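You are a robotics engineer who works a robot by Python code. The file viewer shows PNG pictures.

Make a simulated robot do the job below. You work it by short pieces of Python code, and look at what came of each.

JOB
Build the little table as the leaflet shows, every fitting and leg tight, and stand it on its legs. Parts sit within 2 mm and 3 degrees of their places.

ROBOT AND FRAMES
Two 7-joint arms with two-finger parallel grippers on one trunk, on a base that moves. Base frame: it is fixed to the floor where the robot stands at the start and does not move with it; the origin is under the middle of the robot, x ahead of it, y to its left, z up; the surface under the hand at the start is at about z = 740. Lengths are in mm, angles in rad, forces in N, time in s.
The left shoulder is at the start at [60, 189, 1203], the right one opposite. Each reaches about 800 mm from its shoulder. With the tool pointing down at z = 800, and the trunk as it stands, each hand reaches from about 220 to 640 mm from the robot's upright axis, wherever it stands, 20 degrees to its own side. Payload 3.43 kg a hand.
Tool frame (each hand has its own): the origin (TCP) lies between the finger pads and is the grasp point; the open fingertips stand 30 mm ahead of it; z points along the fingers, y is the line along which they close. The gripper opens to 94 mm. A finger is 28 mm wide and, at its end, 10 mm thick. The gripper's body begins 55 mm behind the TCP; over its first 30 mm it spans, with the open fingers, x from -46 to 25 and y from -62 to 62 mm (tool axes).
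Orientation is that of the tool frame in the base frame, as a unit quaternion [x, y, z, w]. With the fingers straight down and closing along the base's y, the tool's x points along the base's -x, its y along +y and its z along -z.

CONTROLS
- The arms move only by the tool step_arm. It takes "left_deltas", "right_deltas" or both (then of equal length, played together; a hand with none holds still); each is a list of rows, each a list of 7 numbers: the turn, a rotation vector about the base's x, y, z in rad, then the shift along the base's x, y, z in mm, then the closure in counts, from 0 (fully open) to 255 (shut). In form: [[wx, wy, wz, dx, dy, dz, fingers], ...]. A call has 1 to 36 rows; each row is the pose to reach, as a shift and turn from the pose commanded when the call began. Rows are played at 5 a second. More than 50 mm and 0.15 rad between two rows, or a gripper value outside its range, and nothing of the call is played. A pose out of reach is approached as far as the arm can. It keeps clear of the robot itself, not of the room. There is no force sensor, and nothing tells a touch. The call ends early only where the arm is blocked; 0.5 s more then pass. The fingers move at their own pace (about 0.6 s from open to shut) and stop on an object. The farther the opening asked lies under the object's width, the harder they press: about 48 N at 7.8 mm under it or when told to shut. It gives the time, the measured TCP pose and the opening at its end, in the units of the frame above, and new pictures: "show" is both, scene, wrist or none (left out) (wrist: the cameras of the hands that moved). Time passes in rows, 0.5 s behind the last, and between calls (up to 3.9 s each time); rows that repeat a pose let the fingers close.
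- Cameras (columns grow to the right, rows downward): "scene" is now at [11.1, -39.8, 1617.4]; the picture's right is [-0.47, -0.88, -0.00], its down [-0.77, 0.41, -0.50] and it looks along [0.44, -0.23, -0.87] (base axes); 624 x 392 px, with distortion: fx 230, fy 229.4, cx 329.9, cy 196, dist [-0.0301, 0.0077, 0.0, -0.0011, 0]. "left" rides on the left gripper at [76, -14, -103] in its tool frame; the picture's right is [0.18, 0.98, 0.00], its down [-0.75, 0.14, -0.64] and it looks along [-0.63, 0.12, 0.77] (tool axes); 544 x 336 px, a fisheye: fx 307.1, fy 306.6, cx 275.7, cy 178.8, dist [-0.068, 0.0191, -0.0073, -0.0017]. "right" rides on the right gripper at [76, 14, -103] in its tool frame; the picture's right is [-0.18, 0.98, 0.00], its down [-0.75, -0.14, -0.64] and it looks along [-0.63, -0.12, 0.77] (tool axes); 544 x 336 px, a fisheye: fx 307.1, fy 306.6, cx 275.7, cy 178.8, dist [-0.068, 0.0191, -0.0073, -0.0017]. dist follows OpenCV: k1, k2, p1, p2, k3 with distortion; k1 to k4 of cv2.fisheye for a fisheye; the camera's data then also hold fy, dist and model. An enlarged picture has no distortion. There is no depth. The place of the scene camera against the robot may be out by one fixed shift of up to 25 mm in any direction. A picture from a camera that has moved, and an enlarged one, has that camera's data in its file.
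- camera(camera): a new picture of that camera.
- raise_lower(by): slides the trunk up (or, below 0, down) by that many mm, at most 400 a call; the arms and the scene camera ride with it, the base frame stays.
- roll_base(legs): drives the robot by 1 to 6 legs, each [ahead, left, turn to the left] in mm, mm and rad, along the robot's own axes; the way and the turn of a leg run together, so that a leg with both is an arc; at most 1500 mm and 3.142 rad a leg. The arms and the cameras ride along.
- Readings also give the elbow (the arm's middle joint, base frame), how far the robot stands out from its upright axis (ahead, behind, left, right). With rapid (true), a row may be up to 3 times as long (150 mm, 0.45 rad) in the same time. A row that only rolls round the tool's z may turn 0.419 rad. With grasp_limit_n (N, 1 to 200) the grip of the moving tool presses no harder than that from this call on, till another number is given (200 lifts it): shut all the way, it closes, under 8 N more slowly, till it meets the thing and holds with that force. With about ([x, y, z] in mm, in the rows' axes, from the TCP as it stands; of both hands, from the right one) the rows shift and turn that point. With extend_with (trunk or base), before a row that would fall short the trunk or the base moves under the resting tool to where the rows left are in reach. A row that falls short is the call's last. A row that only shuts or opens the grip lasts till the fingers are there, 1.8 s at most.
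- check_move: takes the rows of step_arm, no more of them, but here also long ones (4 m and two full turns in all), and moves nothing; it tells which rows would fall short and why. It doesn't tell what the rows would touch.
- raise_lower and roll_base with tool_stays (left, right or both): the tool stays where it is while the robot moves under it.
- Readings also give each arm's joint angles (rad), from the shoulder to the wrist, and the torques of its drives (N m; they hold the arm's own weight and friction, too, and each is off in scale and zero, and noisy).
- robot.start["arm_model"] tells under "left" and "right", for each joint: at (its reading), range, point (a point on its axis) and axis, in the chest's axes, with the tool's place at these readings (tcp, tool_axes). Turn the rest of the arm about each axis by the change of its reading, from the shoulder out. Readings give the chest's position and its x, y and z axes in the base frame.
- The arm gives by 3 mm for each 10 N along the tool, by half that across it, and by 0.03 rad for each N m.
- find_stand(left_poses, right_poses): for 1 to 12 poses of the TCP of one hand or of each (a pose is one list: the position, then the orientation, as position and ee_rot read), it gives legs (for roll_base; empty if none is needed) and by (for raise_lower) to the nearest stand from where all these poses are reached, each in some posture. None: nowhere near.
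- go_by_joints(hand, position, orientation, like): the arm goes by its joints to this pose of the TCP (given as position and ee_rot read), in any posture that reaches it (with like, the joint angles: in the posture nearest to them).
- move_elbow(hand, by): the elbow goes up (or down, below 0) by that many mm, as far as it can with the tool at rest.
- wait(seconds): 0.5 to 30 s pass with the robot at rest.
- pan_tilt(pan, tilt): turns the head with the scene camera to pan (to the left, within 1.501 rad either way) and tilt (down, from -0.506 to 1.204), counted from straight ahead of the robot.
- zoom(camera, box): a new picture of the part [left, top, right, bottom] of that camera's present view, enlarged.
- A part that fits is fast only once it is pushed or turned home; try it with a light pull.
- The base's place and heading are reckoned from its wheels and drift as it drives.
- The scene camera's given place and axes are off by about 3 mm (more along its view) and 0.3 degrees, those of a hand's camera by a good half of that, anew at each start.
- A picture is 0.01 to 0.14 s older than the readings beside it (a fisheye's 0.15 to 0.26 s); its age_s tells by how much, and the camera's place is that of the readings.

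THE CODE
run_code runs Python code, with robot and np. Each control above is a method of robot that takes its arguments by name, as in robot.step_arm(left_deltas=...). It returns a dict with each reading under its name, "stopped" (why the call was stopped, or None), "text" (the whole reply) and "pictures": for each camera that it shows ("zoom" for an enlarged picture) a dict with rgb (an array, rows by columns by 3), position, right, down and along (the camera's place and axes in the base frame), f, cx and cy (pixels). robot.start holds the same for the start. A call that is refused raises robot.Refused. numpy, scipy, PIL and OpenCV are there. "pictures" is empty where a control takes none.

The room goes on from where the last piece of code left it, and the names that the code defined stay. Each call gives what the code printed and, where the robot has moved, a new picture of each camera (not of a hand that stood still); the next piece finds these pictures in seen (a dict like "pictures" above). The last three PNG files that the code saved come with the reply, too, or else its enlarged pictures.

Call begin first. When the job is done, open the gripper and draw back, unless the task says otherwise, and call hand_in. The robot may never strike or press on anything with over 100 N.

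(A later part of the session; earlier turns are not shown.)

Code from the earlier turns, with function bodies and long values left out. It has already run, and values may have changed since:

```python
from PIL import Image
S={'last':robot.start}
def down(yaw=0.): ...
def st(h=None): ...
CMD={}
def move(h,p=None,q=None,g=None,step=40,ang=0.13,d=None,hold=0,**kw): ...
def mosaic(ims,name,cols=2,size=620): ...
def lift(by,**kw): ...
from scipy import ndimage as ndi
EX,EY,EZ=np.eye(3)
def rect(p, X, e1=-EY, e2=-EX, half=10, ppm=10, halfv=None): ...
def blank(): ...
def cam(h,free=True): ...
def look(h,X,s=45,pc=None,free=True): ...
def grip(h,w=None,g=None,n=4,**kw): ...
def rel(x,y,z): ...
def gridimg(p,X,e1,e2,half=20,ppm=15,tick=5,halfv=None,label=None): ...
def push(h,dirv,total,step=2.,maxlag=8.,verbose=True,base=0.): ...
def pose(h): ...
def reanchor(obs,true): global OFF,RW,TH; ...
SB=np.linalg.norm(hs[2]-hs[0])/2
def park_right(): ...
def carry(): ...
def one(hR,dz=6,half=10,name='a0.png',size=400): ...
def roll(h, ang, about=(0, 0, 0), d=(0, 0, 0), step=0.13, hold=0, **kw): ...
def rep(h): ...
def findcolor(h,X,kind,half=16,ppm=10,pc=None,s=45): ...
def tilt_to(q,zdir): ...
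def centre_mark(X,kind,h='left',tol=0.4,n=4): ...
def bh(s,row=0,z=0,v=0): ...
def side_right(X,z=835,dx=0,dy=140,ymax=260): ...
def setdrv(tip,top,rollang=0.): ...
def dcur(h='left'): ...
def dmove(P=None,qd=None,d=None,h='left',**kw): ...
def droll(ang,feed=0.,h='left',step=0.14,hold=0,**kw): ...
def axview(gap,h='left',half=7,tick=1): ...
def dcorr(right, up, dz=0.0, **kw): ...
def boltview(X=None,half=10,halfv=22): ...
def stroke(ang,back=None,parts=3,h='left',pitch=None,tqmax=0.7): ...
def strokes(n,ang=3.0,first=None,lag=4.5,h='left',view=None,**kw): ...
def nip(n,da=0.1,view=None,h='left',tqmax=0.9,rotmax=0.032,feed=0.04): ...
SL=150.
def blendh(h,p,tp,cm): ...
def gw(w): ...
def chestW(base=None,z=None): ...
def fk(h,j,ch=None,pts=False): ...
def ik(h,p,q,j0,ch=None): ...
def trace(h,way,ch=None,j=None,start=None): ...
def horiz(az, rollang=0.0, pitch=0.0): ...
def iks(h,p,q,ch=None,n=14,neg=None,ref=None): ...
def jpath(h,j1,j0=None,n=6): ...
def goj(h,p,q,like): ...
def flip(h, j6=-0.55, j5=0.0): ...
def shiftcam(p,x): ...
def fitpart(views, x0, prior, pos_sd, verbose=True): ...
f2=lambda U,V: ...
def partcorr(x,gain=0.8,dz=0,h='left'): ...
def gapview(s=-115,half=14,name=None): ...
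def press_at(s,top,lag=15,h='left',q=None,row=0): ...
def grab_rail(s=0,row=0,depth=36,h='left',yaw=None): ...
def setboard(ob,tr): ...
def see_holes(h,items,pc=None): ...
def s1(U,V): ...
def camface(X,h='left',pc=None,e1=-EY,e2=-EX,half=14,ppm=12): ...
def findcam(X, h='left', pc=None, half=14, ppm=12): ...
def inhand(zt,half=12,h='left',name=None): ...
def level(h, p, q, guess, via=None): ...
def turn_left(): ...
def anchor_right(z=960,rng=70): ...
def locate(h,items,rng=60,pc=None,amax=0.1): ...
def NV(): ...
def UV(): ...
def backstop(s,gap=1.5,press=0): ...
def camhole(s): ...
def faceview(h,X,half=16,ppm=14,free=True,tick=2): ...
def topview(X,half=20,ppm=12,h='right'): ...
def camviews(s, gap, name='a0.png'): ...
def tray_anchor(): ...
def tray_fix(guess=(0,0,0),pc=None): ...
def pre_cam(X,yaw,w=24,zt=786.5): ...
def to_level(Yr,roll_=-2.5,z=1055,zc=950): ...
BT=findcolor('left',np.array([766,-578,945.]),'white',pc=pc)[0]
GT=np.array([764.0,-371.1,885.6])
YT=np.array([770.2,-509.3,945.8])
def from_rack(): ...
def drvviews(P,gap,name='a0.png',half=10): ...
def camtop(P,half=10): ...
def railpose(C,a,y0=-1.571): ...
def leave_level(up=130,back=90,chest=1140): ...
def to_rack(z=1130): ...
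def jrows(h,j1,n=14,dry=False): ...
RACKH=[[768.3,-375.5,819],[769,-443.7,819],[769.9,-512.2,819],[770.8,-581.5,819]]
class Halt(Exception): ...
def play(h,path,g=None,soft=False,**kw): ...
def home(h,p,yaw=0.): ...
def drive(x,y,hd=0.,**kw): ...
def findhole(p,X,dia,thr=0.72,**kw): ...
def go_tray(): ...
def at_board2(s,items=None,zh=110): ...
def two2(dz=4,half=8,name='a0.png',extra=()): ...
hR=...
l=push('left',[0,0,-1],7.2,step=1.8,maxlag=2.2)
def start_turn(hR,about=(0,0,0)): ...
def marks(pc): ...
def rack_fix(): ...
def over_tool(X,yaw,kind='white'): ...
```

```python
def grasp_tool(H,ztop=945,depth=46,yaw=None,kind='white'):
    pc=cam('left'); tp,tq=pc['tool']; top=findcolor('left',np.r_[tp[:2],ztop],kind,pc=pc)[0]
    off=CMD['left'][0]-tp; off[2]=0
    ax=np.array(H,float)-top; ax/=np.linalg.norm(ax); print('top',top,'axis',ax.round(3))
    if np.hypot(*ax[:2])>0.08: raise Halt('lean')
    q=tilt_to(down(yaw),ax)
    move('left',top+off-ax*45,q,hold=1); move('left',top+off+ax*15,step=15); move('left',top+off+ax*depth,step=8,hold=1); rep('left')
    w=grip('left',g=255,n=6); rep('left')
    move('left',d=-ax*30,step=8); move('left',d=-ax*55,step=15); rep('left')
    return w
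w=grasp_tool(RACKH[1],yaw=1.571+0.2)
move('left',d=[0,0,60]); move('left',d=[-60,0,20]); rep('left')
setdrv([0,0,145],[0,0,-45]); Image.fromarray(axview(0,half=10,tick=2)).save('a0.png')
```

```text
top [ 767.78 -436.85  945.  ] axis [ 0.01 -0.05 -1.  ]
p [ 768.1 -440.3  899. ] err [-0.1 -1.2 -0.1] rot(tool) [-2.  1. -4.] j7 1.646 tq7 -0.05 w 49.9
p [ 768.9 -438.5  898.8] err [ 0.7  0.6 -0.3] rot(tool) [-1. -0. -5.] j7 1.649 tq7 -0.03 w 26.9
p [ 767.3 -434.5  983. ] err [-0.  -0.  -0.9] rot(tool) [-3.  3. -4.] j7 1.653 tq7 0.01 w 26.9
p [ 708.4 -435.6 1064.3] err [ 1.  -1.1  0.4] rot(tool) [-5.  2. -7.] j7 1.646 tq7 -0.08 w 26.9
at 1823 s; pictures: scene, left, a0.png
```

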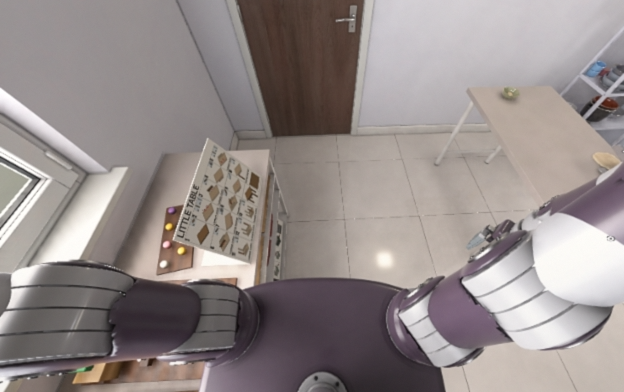

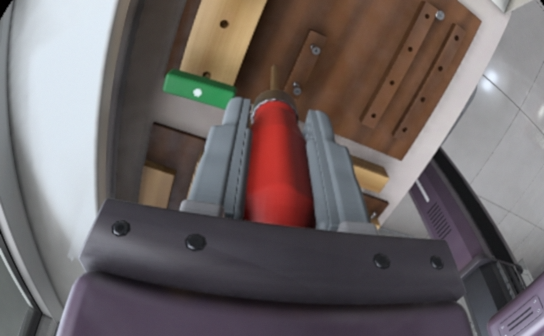

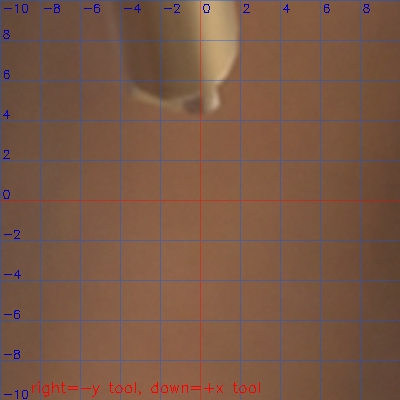

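```python
setdrv([-5.2,0.1,145],[1.0,0,-45])
from_rack(); lift(1170-S['last']['chest position'][2])
move('right',rel(170,-440,980),down(-0.7))
drive(80,50,0)
dmove(bh(-20,v=25,z=75),down(0),hold=2)
LEGV=[(-SL,0,'leg'),(SL,0,'leg'),(-SL,1,'leg'),(SL,1,'leg')]
pc=cam('left'); Image.fromarray(gridimg(pc,bh(0,0.3),-EY,-EX,220,2.5,20,halfv=130)).save('a0.png'); st()
```

```text
left p [470.7 368.7 989.2] x [-1.0, -0.0, 0.03] z [-0.03, 0.004, -1.0] grip 26.8 j [0.389, 0.328, 0.48, 1.773, -0.028, 0.585, -0.37]
right p [ 255.4 -395.8  980.4] x [-0.79, 0.613, 0.001] z [-0.002, -0.002, -1.0] grip 93.9 j [1.152, 0.323, 0.244, 2.3, -0.005, 0.276, -0.483]
base [80.251, 41.557, -0.0] chest z 1170.0 out [449.0, 258.0, 374.0, 496.0] t 1844.8 stopped None
at 1845 s; pictures: scene, right, left, a0.png
```

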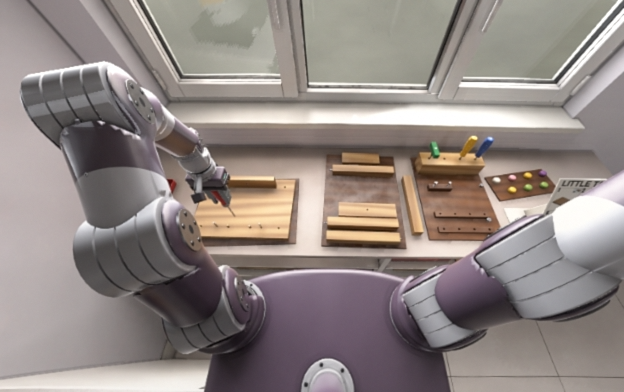

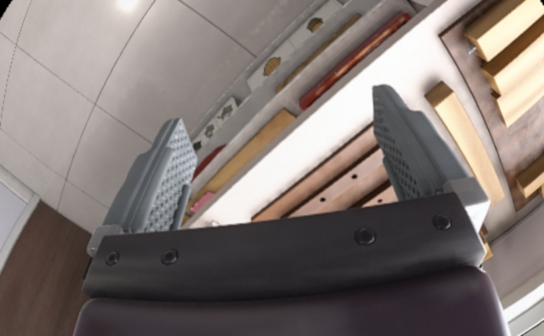

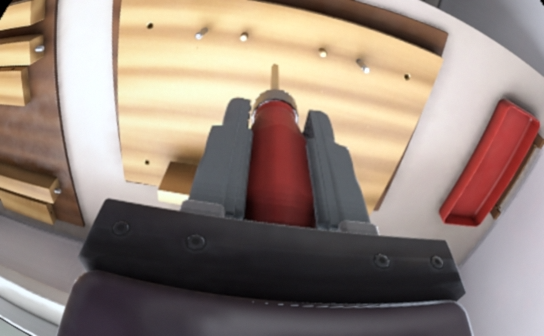

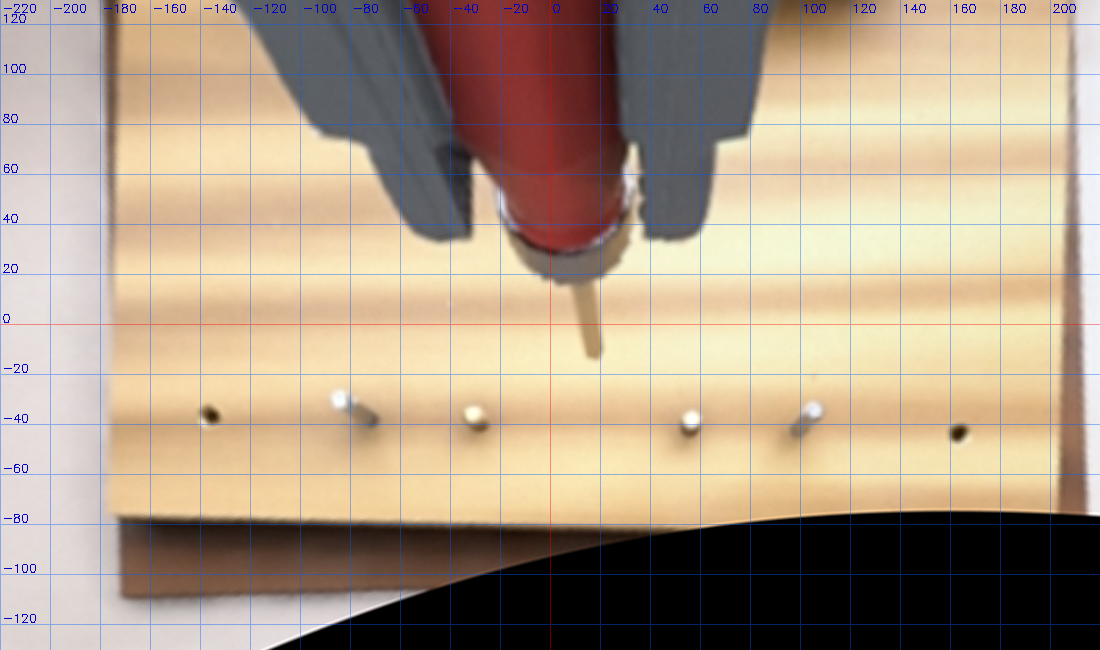

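```python
C_=bh(0,0.3)
reanchor([C_+[-36.5,136,0],C_+[-44,-163.5,0]],[bh(SL),bh(-SL)])
ob,tr=see_holes('left',LEGV[:2]); reanchor(ob,tr)
side_right(bh(-SB),z=845,dy=150); move('right',hold=2)
hR=bh(-SB,z=35)
dmove(hR+[0,0,20],down(0)); dmove(hR+[0,0,7],step=7,hold=2)
def dviews(gap):
    zr=look('right',hR+[0,0,4])
    return [gridimg(zr,hR+[0,0,3],EX,-EZ,10,20,2),axview(gap)]
ims=dviews(7); droll(-1.571,hold=2); ims+=dviews(7); droll(-1.0,hold=2); ims+=dviews(7)
mosaic([ims[i] for i in (0,2,4,1,3,5)],'a0.png',3,400); rep('left')
```

```text
reanchor: angle 0.0229 shift [-16.7  13.9] res 0.2 base [71.33 46.72  0.02]
reanchor: angle -0.0008 shift [-0.6 -0.7] res 0.18 base [70.4  46.38  0.02]
p [446.4 305.8 956.9] err [-1.2 -1.2 -1.4] rot(tool) [ 1. -0. -0.] j7 2.292 tq7 -0.02 w 26.8
at 1861 s; pictures: scene, right, left, a0.png
```

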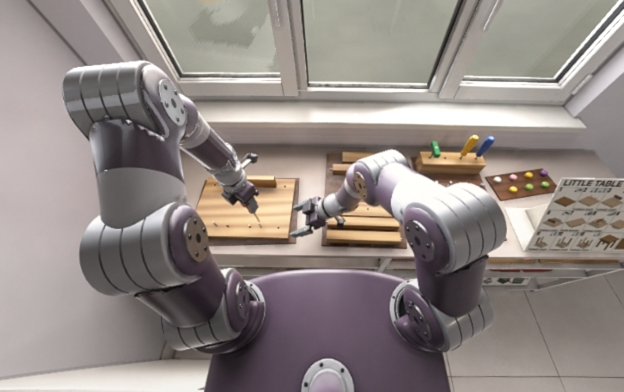

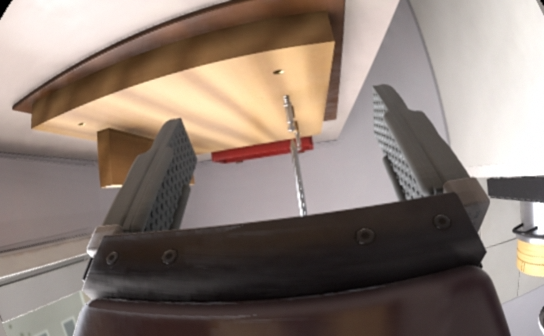

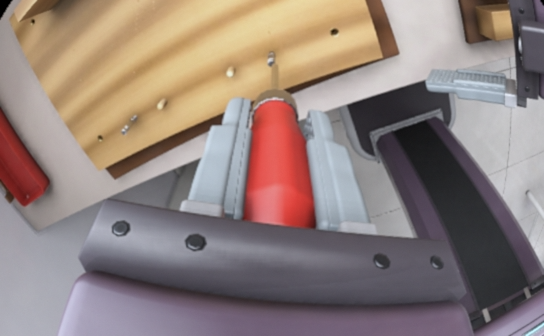

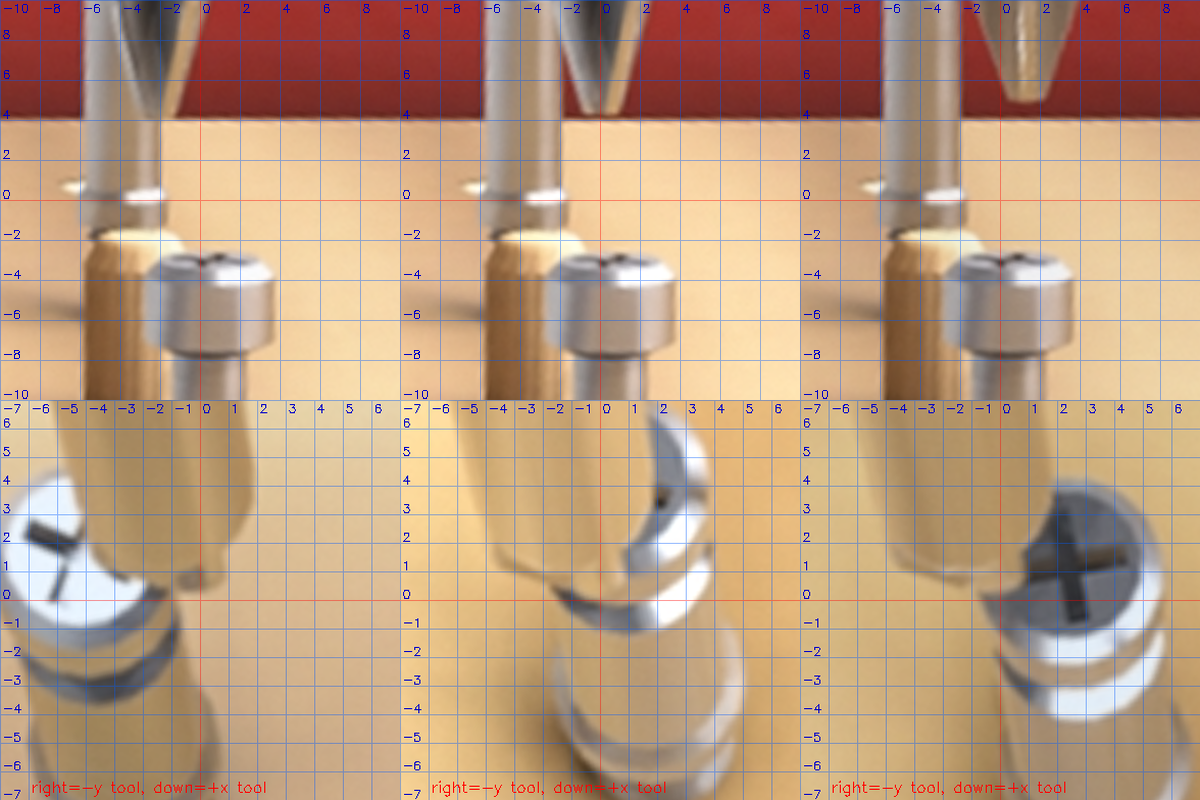

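```python
setdrv([-4.2,-0.2,145],[1.0,0,-45])
P0,q0=dcur(); dmove(P0,tilt_to(q0,[0,0,-1]))
dcorr(1.9,1.9,dz=3); droll(0.3); dmove(d=[0,0,-3.2],hold=2)
mosaic(dviews(1.7),'a0.png',2,400); rep('left')
```

```text
p [446.4 307.9 951.4] err [-1.3 -1.4 -0.7] rot(tool) [-4.  1.  1.] j7 1.965 tq7 0.01 w 26.8
at 1864 s; pictures: scene, left, a0.png
```

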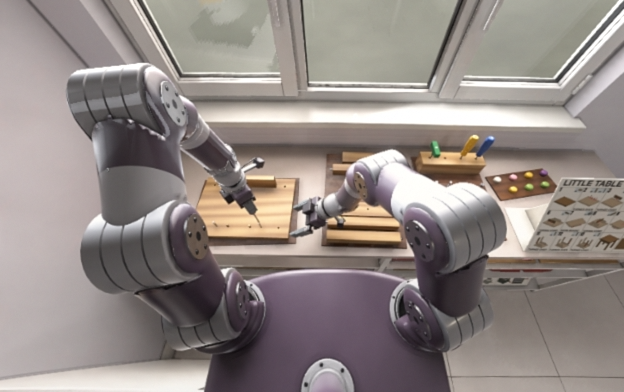

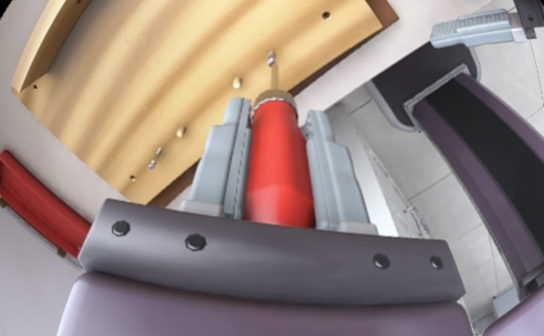

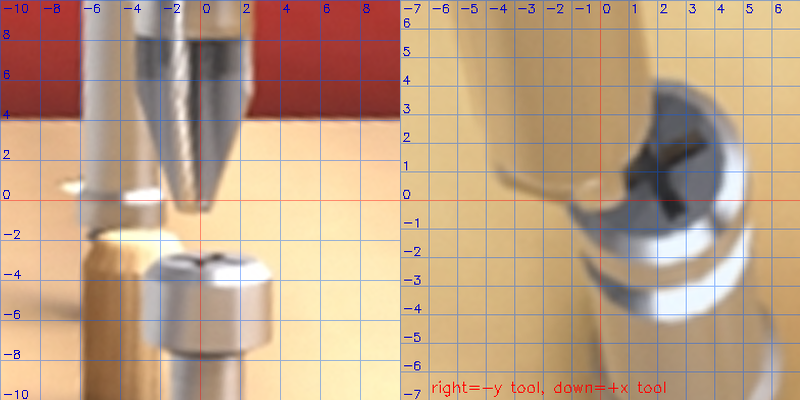

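```python
dcorr(1.55,1.05,dz=1)
mosaic(dviews(1.5),'a0.png',2,400); rep('left')
```

```text
p [446.3 309.3 950.4] err [-1.9 -1.7 -0.7] rot(tool) [-4.  1.  1.] j7 1.96 tq7 0.04 w 26.8
at 1864 s; pictures: scene, a0.png
```

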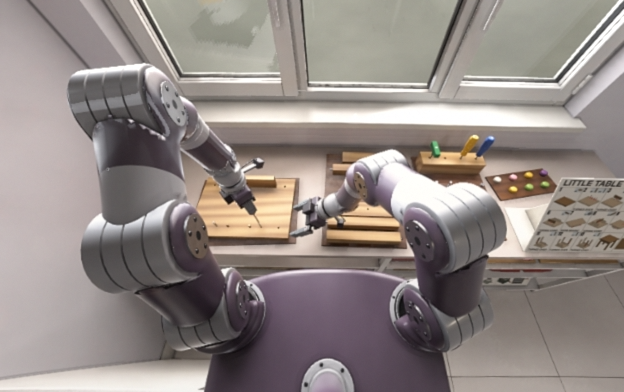

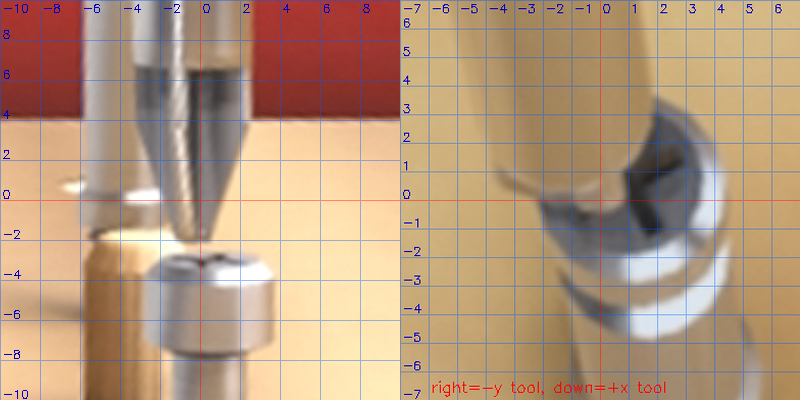

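```python
dcorr(1.0,0.1,dz=0)
ims=dviews(1.0)
l=push('left',[0,0,-1],9,step=1.5,maxlag=3)
ims+=dviews(-2)
mosaic(ims,'a0.png',4,300); rep('left')
```

```text
cmd [448.9 311.8 949.6] lag -0.8 err [-0.6 -0.8 -0.8] rot [-3.  2. -2.] tq [-0.3, -8.6, -8.88, -2.62] 26.8
cmd [448.9 311.8 948.1] lag -0.9 err [ 0.3 -2.3 -0.9] rot [-3.  2. -2.] tq [-0.94, -8.71, -9.06, -2.64] 26.8
cmd [448.9 311.8 946.6] lag 0.1 err [ 0.2 -2.5  0.1] rot [-3.  2. -2.] tq [-0.96, -7.73, -8.21, -2.56] 26.8
cmd [448.9 311.8 945.1] lag 1.6 err [ 0.1 -2.7  1.6] rot [-1.  2. -3.] tq [-1.14, -6.89, -6.71, -2.52] 26.8
cmd [448.9 311.8 943.6] lag 3.1 err [ 0.4 -2.7  3.1] rot [-1.  2. -3.] tq [-1.18, -6.18, -6.09, -1.89] 26.8
p [449.2 309.1 946.7] err [ 0.4 -2.7  3.1] rot(tool) [-2. -1.  3.] j7 1.963 tq7 -0.02 w 26.8
at 1867 s; pictures: scene, left, a0.png
```

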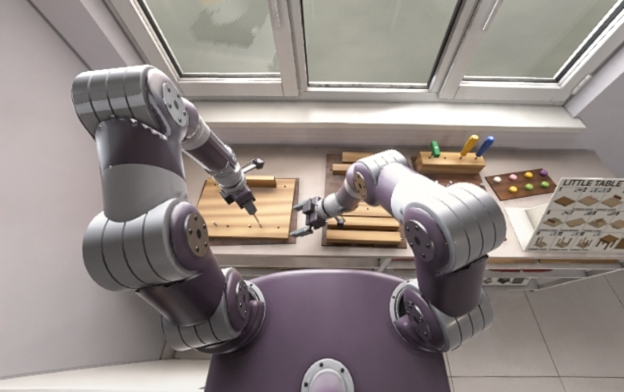

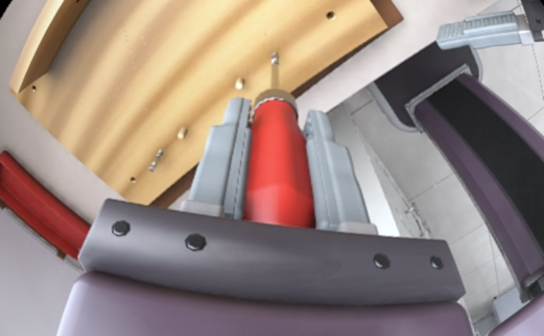

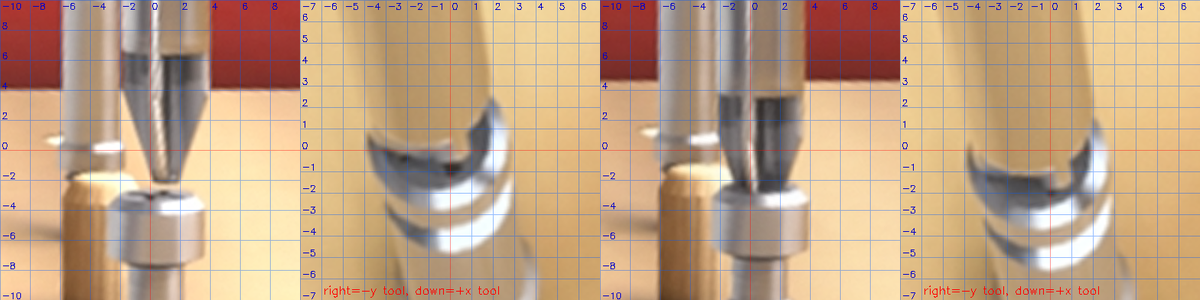

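```python
dmove(d=[0,-1.2,-1.2])
ims=strokes(5,first=0.3,view=lambda:boltview(half=8,halfv=22))
mosaic(ims,'a0.png',5,200); rep('left')
```

```text
[(-0.14, -5.0, 2.3, 26.8), (-0.2, -4.0, 3.5, 26.8), (-0.2, -5.0, 4.0, 26.8)]
[(-0.11, -5.0, 4.4, 26.8), (-0.17, -2.0, 4.5, 26.8), (-0.22, -5.0, 4.5, 26.8)]
[(-0.23, -7.0, 2.8, 26.8), (-0.22, -8.0, 3.0, 26.8), (-0.23, -7.0, 3.0, 26.8)]
[(-0.25, -5.0, 4.1, 26.7), (-0.12, -6.0, 4.0, 26.8), (-0.37, -2.0, 2.5, 26.8)]
[(-0.27, -7.0, 4.5, 26.8), (-0.38, -10.0, 2.6, 26.8), (-0.26, -8.0, 2.5, 26.8)]
p [449.2 308.6 935.1] err [ 0.7 -2.4  3.8] rot(tool) [ 2. -5. -7.] j7 -0.607 tq7 -0.18 w 26.8
at 1920 s; pictures: scene, left, a0.png
```

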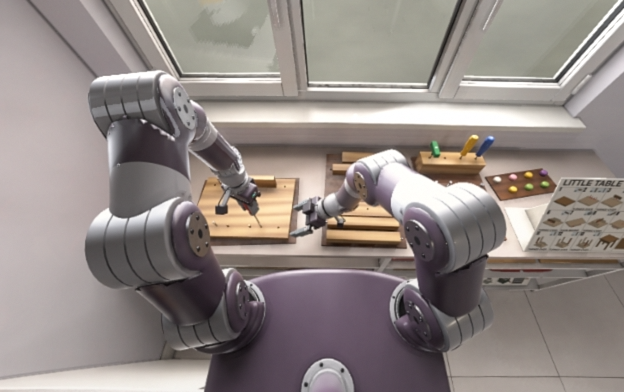

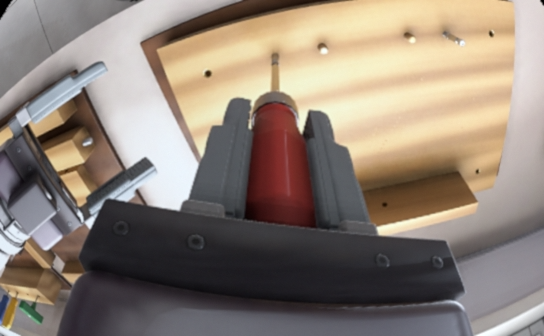

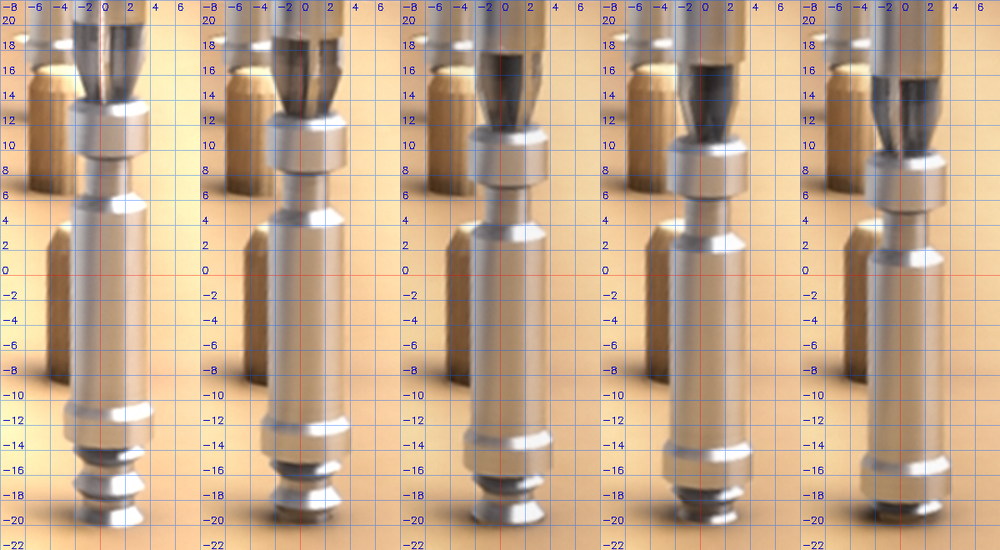

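```python
dmove(d=[0,0,-1.5])
ims=strokes(1,lag=7,view=lambda:boltview(half=8,halfv=22))
def finish_bolt(back=2.9):
    droll(-back)
    l=push('left',[0,0,-1],9,step=1.5,maxlag=9.3,verbose=False); print(np.round(l,1))
    nip(14,da=0.16,tqmax=0.52,rotmax=0.016,feed=0.06)
    ims=[boltview(half=8,halfv=22)]
    print('fine')
    nip(12,da=0.045,tqmax=1.0,rotmax=0.030,feed=0.02)
    ims.append(boltview(half=8,halfv=22)); return ims
ims+=finish_bolt()
mosaic(ims,'a0.png',3,220); rep('left')
```

```text
[(-0.4, -7.0, 6.5, 26.8), (-0.34, -12.0, 4.6, 26.8), (-0.39, -7.0, 6.5, 26.8)]
[6.8 8.2 9.5]
0 tq -0.01 rot 0 lag 9.3 w 26.8 [-2.95, -2.69]
1 tq -0.35 rot -9 lag 9.7 w 26.8 [-2.65, -2.17]
2 tq -0.41 rot -8 lag 9.7 w 26.8 [-2.59, -2.17]
3 tq -0.49 rot -11 lag 9.3 w 26.8 [-2.87, -1.99]
4 tq -0.44 rot -14 lag 8.2 w 26.8 [-2.86, -1.93]
5 tq -0.35 rot -3 lag 8.2 w 26.8 [-2.88, -1.73]
6 tq -0.31 rot -8 lag 8.2 w 26.6 [-2.77, -1.6]
7 tq -0.39 rot -6 lag 8.2 w 26.8 [-2.87, -1.89]
8 tq -0.35 rot -3 lag 8.0 w 26.8 [-2.83, -2.39]
9 tq -0.46 rot -17 lag 8.3 w 26.8 [-3.06, -1.71]
fine
0 tq -0.33 rot -5 lag 9.0 w 26.8 [-2.44, -1.32]
1 tq -0.13 rot -12 lag 9.0 w 26.8 [-2.6, -1.42]
2 tq -0.38 rot -6 lag 8.9 w 26.8 [-2.53, -1.19]
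3 tq -0.25 rot -13 lag 9.0 w 26.8 [-2.4, -0.84]
4 tq -0.40 rot -6 lag 9.0 w 26.8 [-3.5, -1.42]
5 tq -0.37 rot -9 lag 9.0 w 26.8 [-2.81, -0.68]
6 tq -0.24 rot -10 lag 8.6 w 26.9 [-3.16, -1.2]
7 tq -0.30 rot -11 lag 8.6 w 26.8 [-2.8, -1.34]
8 tq -0.49 rot -14 lag 8.4 w 26.8 [-2.55, -1.09]
9 tq -0.02 rot -11 lag 8.4 w 26.8 [-2.53, -0.97]
10 tq -0.39 rot -14 lag 9.2 w 26.9 [-2.48, -0.81]
11 tq -0.37 rot -9 lag 9.1 w 26.7 [-2.61, -0.75]
p [449.  308.5 931.3] err [ 0.6 -2.4  9.1] rot(tool) [ -3. -13.  -9.] j7 0.124 tq7 -0.37 w 26.7
at 1953 s; pictures: scene, left, a0.png
```

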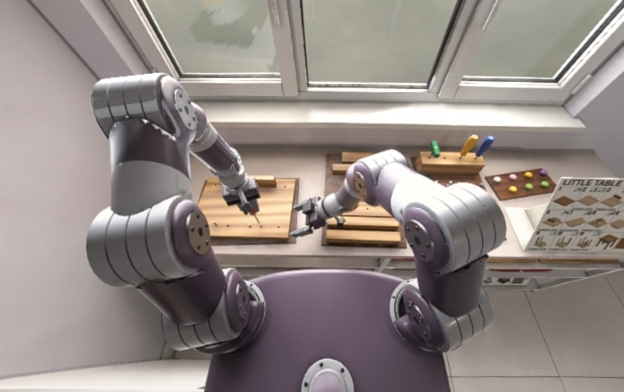

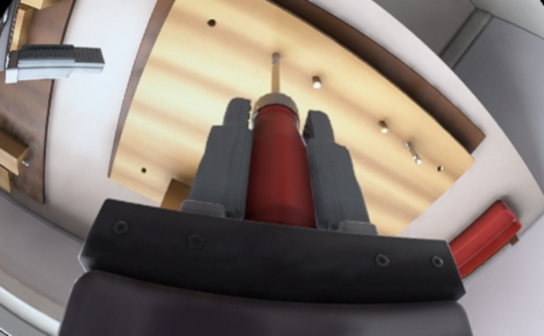

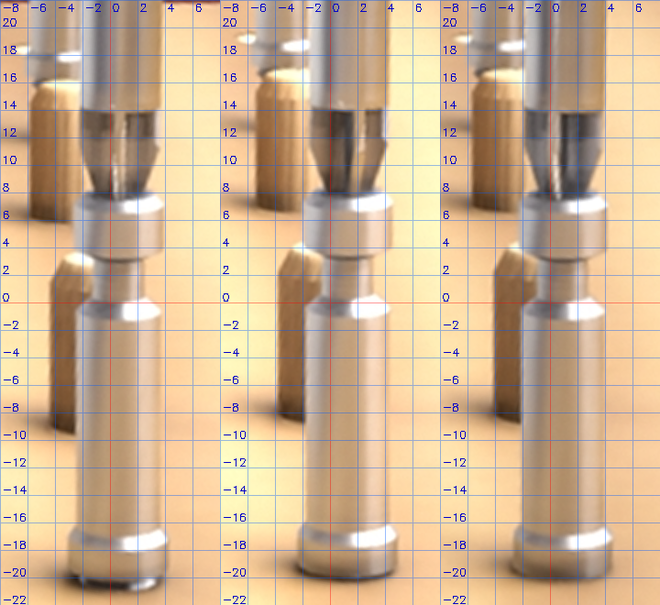

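```python
dmove(d=[0,0.8,-2])
nip(22,da=0.06,tqmax=1.0,rotmax=0.030,feed=0.02)
mosaic([boltview(half=8,halfv=22)],'a0.png',1,220); rep('left')
```

```text
0 tq -0.29 rot -12 lag 10.6 w 26.6 [-1.9, -0.68]
1 tq -0.06 rot -11 lag 10.7 w 26.6 [-1.85, 0.3]
2 tq -0.41 rot -15 lag 10.7 w 26.6 [-1.66, -0.35]
3 tq -0.45 rot -7 lag 10.7 w 26.6 [-1.34, -0.35]
4 tq -0.36 rot -7 lag 10.7 w 26.9 [-1.83, -0.12]
5 tq -0.54 rot -9 lag 10.8 w 26.9 [-2.23, -0.4]
6 tq -0.05 rot -4 lag 11.2 w 26.8 [-1.9, -0.61]
7 tq -0.40 rot -15 lag 11.2 w 26.6 [-2.32, -0.59]
8 tq -0.61 rot -22 lag 11.9 w 26.6 [-1.74, -0.63]
9 tq -0.69 rot -15 lag 11.8 w 27.1 [-1.6, -0.91]
10 tq -0.84 rot -24 lag 10.3 w 26.7 [-1.96, -0.03]
11 tq -0.91 rot -22 lag 11.1 w 26.9 [-1.75, -0.65]
12 tq -0.85 rot -33 lag 11.2 w 26.9 [-2.34, -0.47]
p [449.1 307.7 931. ] err [ 0.6 -4.2 11.1] rot(tool) [  2. -14. -34.] j7 -0.611 tq7 -0.85 w 26.9
at 1961 s; pictures: scene, left, a0.png
```

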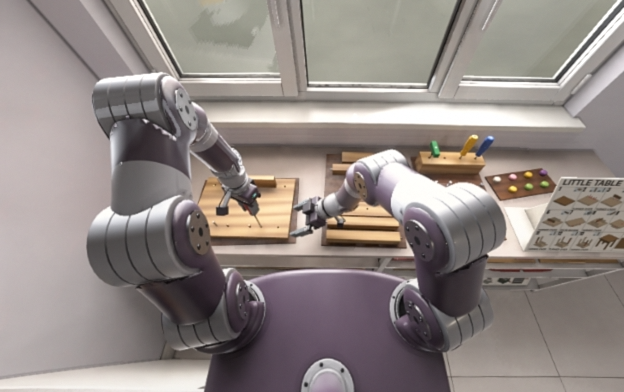

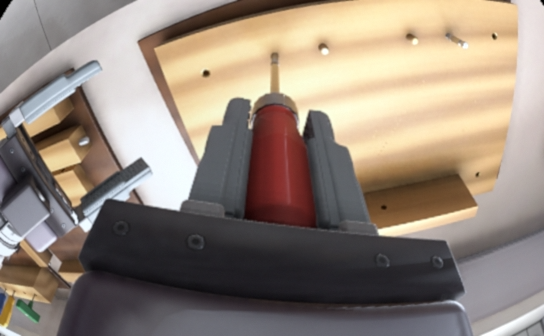

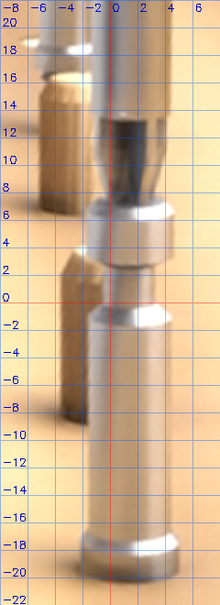

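```python
dmove(d=[0,-1.0,-1.8])
nip(2,da=0.04,tqmax=1.2,rotmax=0.040,feed=0.0)
a=boltview(half=8,halfv=22)
droll(-0.1); dmove(d=[0,0,16],step=4); dmove(d=[0,0,30],step=10)
setdrv([-4.2,-0.2,138],[1.0,0,-53])
side_right(bh(SB),z=845,dx=-45); move('right',hold=2)
hR=bh(SB,z=35)
dmove(hR+[0,0,25],down(1.3)); dmove(hR+[0,0,8],step=7,hold=2)
ims=dviews(8); droll(-1.571,hold=2); ims+=dviews(8)
mosaic([ims[i] for i in (0,2,1,3)],'a0.png',2,400); rep('left')
```

```text
0 tq -0.65 rot -34 lag 12.0 w 27.1 [-0.29, 0.86]
1 tq -1.29 rot -35 lag 12.9 w 27.3 [-0.64, 1.12]
p [446.5 476.5 952.4] err [-1.4 -1.5  0.1] rot(tool) [-3. -1.  5.] j7 2.178 tq7 -0.08 w 26.4
at 1974 s; pictures: scene, right, left, a0.png
```

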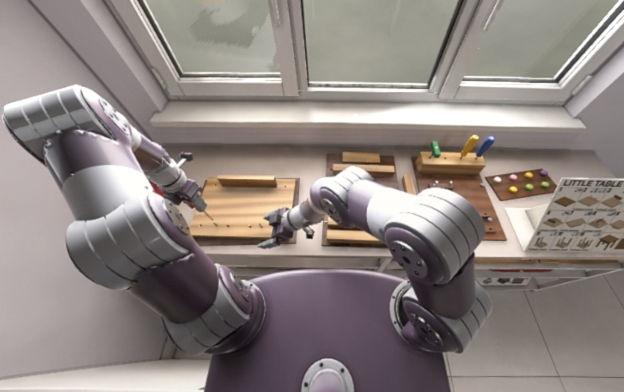

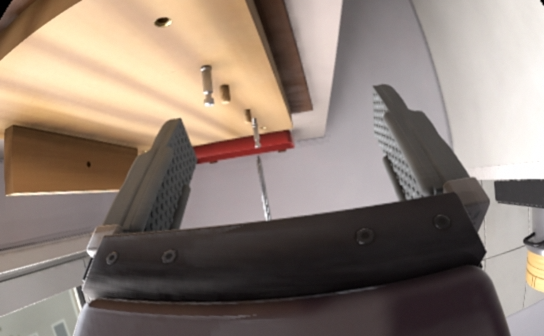

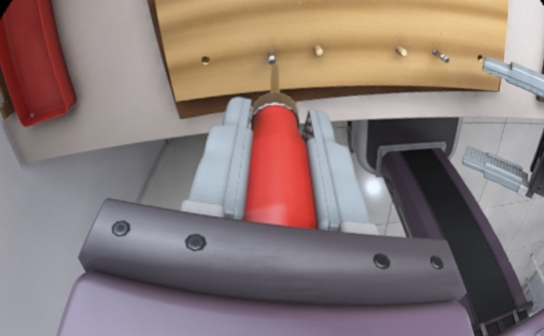

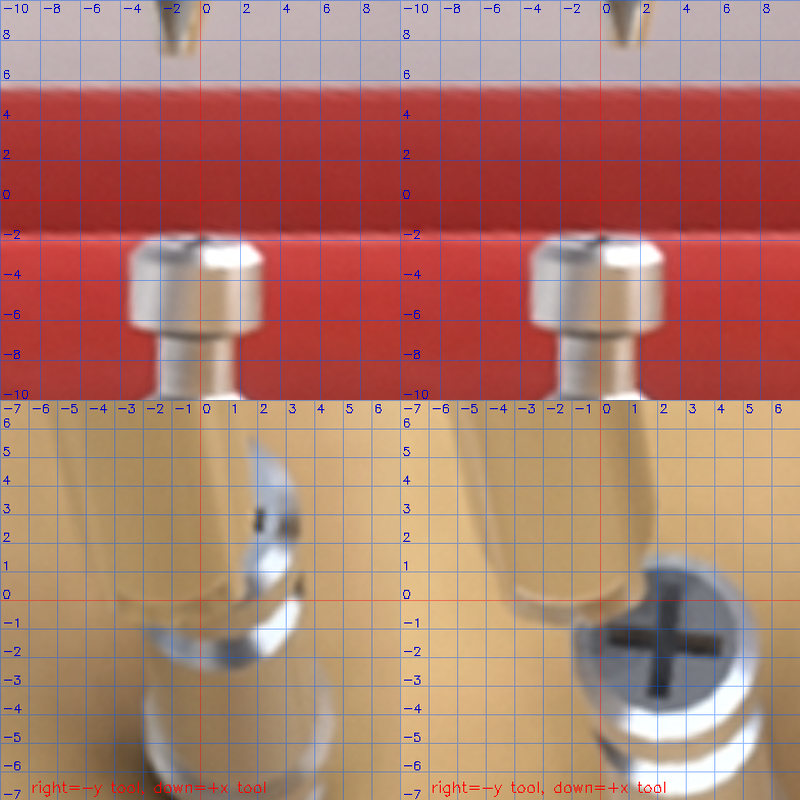

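```python
setdrv([-1.3,-0.35,137.5],[0.8,0,-53])
P0,q0=dcur(); dmove(P0,tilt_to(q0,[0,0,-1]))
dcorr(2.0,1.6,dz=4); droll(0.7); dmove(d=[0,0,-3.5],hold=2)
mosaic(dviews(2),'a0.png',2,400); rep('left')
```

```text
p [447.9 477.3 944.4] err [-1.2 -2.7 -0.4] rot(tool) [-1.  0.  2.] j7 1.501 tq7 0.02 w 26.4
at 1978 s; pictures: scene, left, a0.png
```

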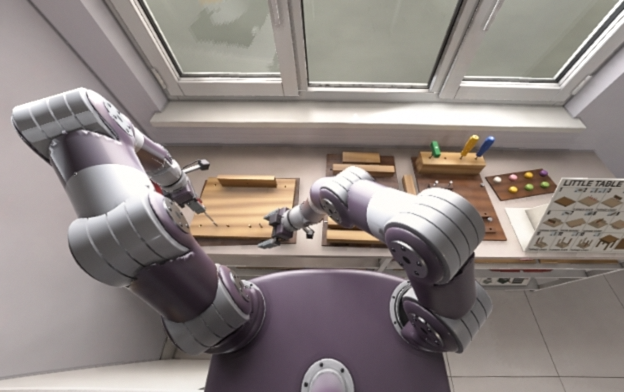

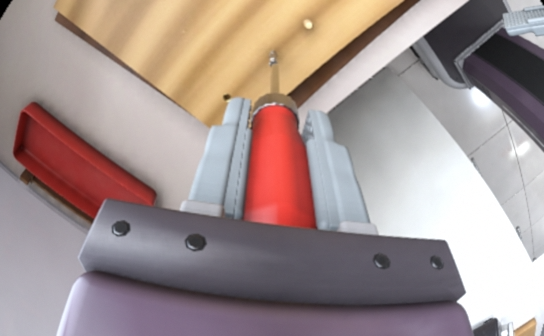

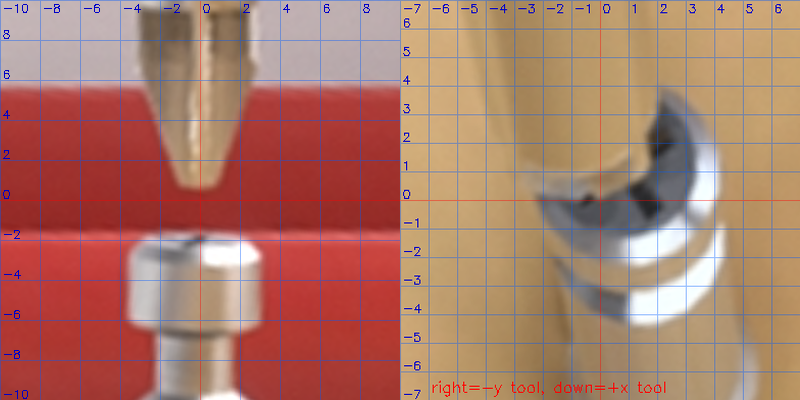

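```python
dcorr(0.7,0.95,dz=1.5)
ims=dviews(1.0)
l=push('left',[0,0,-1],9,step=1.5,maxlag=3)
ims+=dviews(-2)
mosaic(ims,'a0.png',4,300); rep('left')
```

```text
cmd [449.2 481.2 941.8] lag -1.5 err [ 0.1 -2.1 -1.5] rot [-1.  1. -2.] tq [-0.26, -10.83, -10.08, -3.07] 26.4
cmd [449.2 481.2 940.3] lag -0.5 err [-0.6 -0.7 -0.5] rot [-5. -0. -2.] tq [-0.2, -9.46, -9.12, -3.24] 26.4
cmd [449.2 481.2 938.8] lag 0.7 err [-0.7 -0.6  0.7] rot [-3. -1. -2.] tq [0.07, -8.38, -8.32, -2.71] 26.4
cmd [449.2 481.2 937.3] lag 2.2 err [-0.7 -0.3  2.2] rot [-3. -1. -2.] tq [-0.31, -7.82, -7.62, -2.71] 26.4
cmd [449.2 481.2 935.8] lag 3.7 err [-0.4 -0.2  3.7] rot [-1. -1. -2.] tq [-0.09, -6.76, -5.88, -2.24] 26.4
p [448.8 481.  939.5] err [-0.4 -0.2  3.7] rot(tool) [0. 2. 2.] j7 1.499 tq7 -0.09 w 26.4
at 1980 s; pictures: scene, left, a0.png
```

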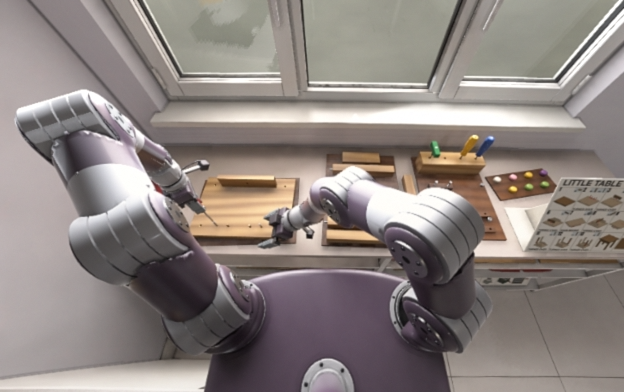

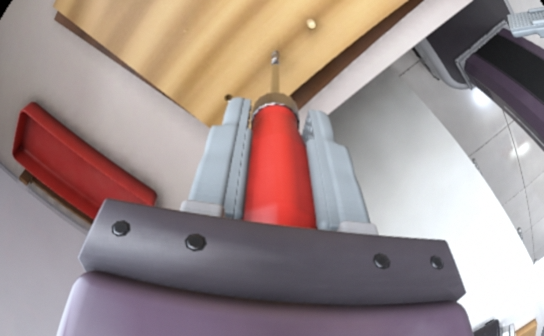

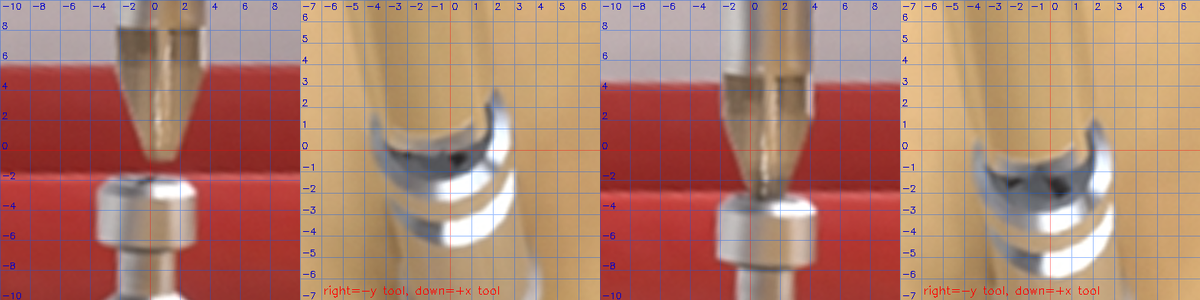

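```python
ims=nip(6,da=0.25,view=lambda:boltview(hR-[0,0,1],half=7,halfv=9),feed=0.15,tqmax=0.6)
mosaic(ims,'a0.png',6,200); rep('left')
```

```text
0 tq 0.01 rot 4 lag 2.1 w 26.4 [-7.8, -7.31]
1 tq -0.10 rot 0 lag 2.2 w 26.4 [-7.86, -7.12]
2 tq -0.09 rot 2 lag 2.2 w 26.4 [-8.19, -6.45]
3 tq -0.22 rot -5 lag 2.3 w 26.4 [-7.54, -6.06]
4 tq -0.17 rot 0 lag 2.5 w 26.4 [-7.57, -5.96]
5 tq -0.20 rot 2 lag 2.4 w 26.4 [-7.7, -5.6]
p [449.1 480.1 937.3] err [-0.4 -1.2  2.4] rot(tool) [ 1. -3.  2.] j7 0.026 tq7 -0.2 w 26.4
at 1986 s; pictures: scene, left, a0.png
```

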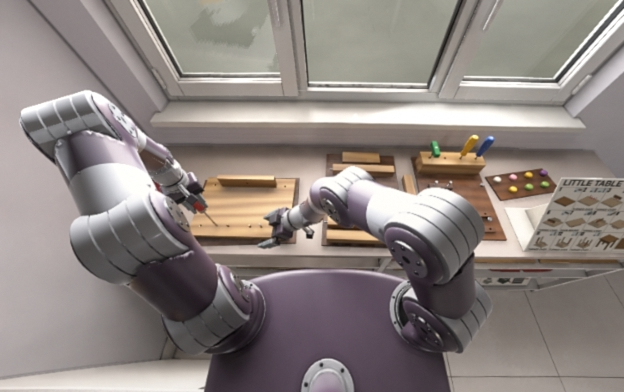

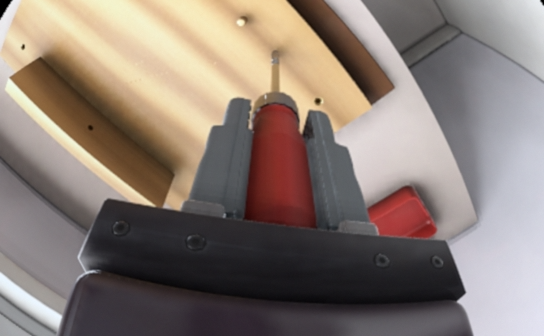

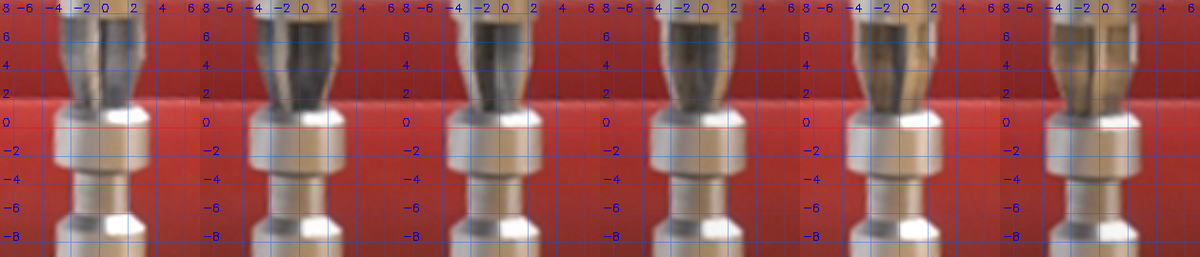

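```python
dmove(d=[0,0,-1.8])
ims=strokes(5,first=2.2,view=lambda:boltview(half=8,halfv=22))
mosaic(ims,'a0.png',5,200); rep('left')
```

```text
[(-0.21, 3.0, 5.1, 26.4), (-0.19, -1.0, 6.0, 26.4), (-0.23, 2.0, 4.2, 26.4)]
[(-0.14, -5.0, 4.2, 26.4), (-0.2, -1.0, 3.3, 26.4), (-0.21, 0.0, 4.1, 26.4)]
[(-0.24, -2.0, 4.5, 26.4), (-0.18, -5.0, 6.2, 26.4), (-0.25, -7.0, 4.7, 26.4)]
[(-0.33, -3.0, 3.8, 26.4), (-0.3, -5.0, 4.2, 26.4), (-0.22, -2.0, 4.2, 26.4)]
[(-0.2, -2.0, 4.8, 26.4), (-0.2, -7.0, 4.8, 26.4), (-0.42, -6.0, 4.5, 26.4)]
p [449.7 479.1 931.8] err [ 0.1 -2.   4.3] rot(tool) [ 2. -5.  2.] j7 -0.761 tq7 -0.34 w 26.4
at 2041 s; pictures: scene, left, a0.png
```

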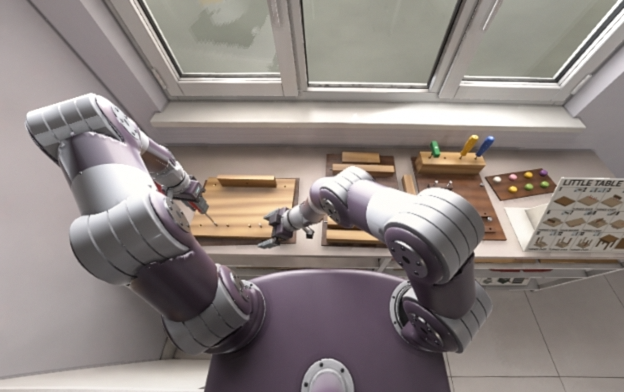

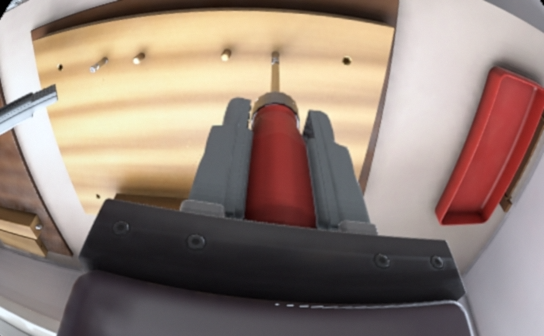

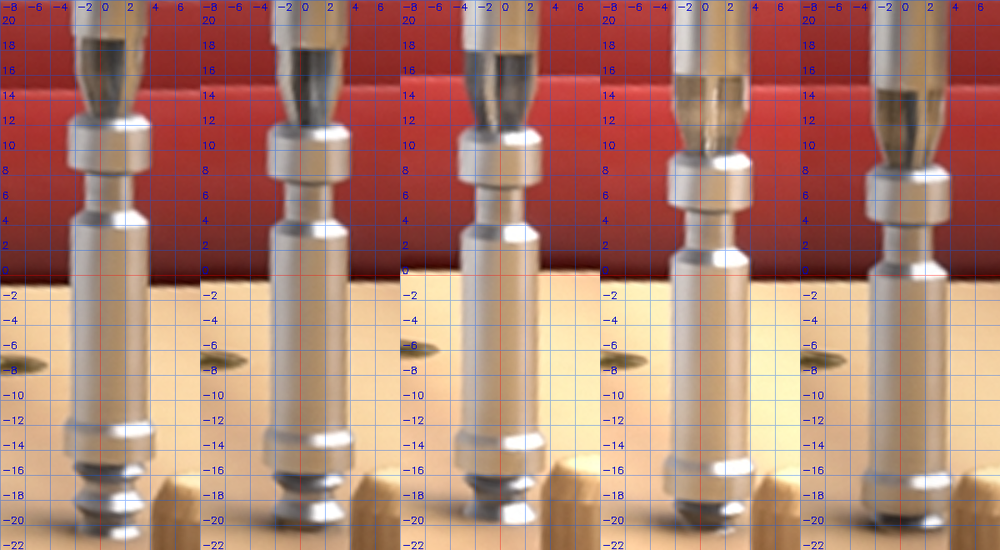

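```python
dmove(d=[0,0,-2])
stroke(1.9,back=3.1,parts=3)
droll(-1.9)
l=push('left',[0,0,-1],9,step=1.5,maxlag=10.3,verbose=False); print(np.round(l,1))
nip(24,da=0.1,tqmax=0.62,rotmax=0.020,feed=0.04)
ims=[boltview(half=8,halfv=22)]
print('fine'); dmove(d=[0,0,-1.5])
nip(12,da=0.045,tqmax=1.15,rotmax=0.034,feed=0.02)
ims.append(boltview(half=8,halfv=22))
mosaic(ims,'a0.png',2,220); rep('left')
```

```text
[(-0.23, -10.0, 7.0, 26.4), (-0.31, -9.0, 7.0, 26.7), (-0.39, -3.0, 6.2, 26.9)]
[ 8.7 10.2 11.8]
0 tq 0.03 rot 5 lag 11.7 w 26.9 [-2.39, -1.36]
1 tq -0.36 rot -2 lag 11.8 w 26.4 [-2.68, -1.15]
2 tq -0.58 rot 0 lag 11.7 w 26.7 [-2.88, -1.28]
3 tq -0.28 rot -4 lag 11.7 w 26.7 [-2.67, -1.27]
4 tq -0.33 rot -3 lag 11.8 w 27.0 [-2.48, -0.93]
5 tq -0.22 rot -6 lag 11.8 w 26.4 [-2.19, -1.13]
6 tq -0.38 rot -8 lag 11.8 w 26.4 [-2.64, -1.25]
7 tq -0.42 rot -6 lag 11.8 w 26.4 [-2.2, -0.83]
8 tq -0.33 rot -4 lag 11.7 w 26.4 [-2.89, -0.98]
9 tq -0.28 rot -11 lag 11.8 w 26.4 [-2.79, -1.36]
10 tq -0.38 rot -7 lag 11.0 w 26.4 [-2.33, -1.39]
11 tq -0.31 rot -5 lag 11.2 w 26.4 [-2.33, -0.06]
12 tq -0.33 rot -6 lag 10.5 w 26.4 [-2.54, -0.58]
13 tq -0.36 rot -9 lag 12.7 w 26.4 [-2.55, -0.15]
14 tq -0.32 rot -5 lag 12.8 w 26.4 [-2.06, -0.4]
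15 tq -0.05 rot -12 lag 11.0 w 26.4 [-2.37, 0.08]
16 tq -0.18 rot -2 lag 10.9 w 26.4 [-2.74, -1.34]
17 tq -0.34 rot -1 lag 11.0 w 26.5 [-2.98, -1.09]
18 tq -0.25 rot -5 lag 10.9 w 26.5 [-3.37, -1.09]
19 tq -0.43 rot -4 lag 11.7 w 26.7 [-3.41, -1.09]
20 tq -0.36 rot -6 lag 11.6 w 26.8 [-3.11, -2.03]
21 tq -0.49 rot -9 lag 11.6 w 26.8 [-3.32, -1.07]
22 tq -0.47 rot -7 lag 11.7 w 26.9 [-2.86, -1.8]
23 tq -0.35 rot -1 lag 11.7 w 26.9 [-2.98, -1.81]
fine
0 tq -0.20 rot -8 lag 12.1 w 26.9 [-1.58, -0.05]
1 tq -0.18 rot -9 lag 12.9 w 26.9 [-1.84, 0.3]
2 tq -0.60 rot -10 lag 12.9 w 26.9 [-1.62, -0.51]
3 tq -0.29 rot -13 lag 12.8 w 26.9 [-1.64, 0.62]
4 tq -0.50 rot -8 lag 12.9 w 26.8 [-1.44, 0.43]
5 tq -0.68 rot -23 lag 12.9 w 26.8 [-1.96, 0.07]
6 tq -0.47 rot -15 lag 12.4 w 26.9 [-2.38, 0.33]
7 tq -0.71 rot -20 lag 12.4 w 26.9 [-2.37, -0.64]
8 tq -1.03 rot -22 lag 12.4 w 26.9 [-2.36, -0.7]
9 tq -0.94 rot -26 lag 12.4 w 27.0 [-1.68, -0.76]
10 tq -0.66 rot -26 lag 12.5 w 27.1 [-2.99, -0.69]
11 tq -1.02 rot -28 lag 12.4 w 27.1 [-3.66, -1.3]
p [450.4 479.5 929.9] err [ 0.8 -1.7 12.4] rot(tool) [  2.  -5. -28.] j7 -0.581 tq7 -1.02 w 27.1
at 2076 s; pictures: scene, left, a0.png
```

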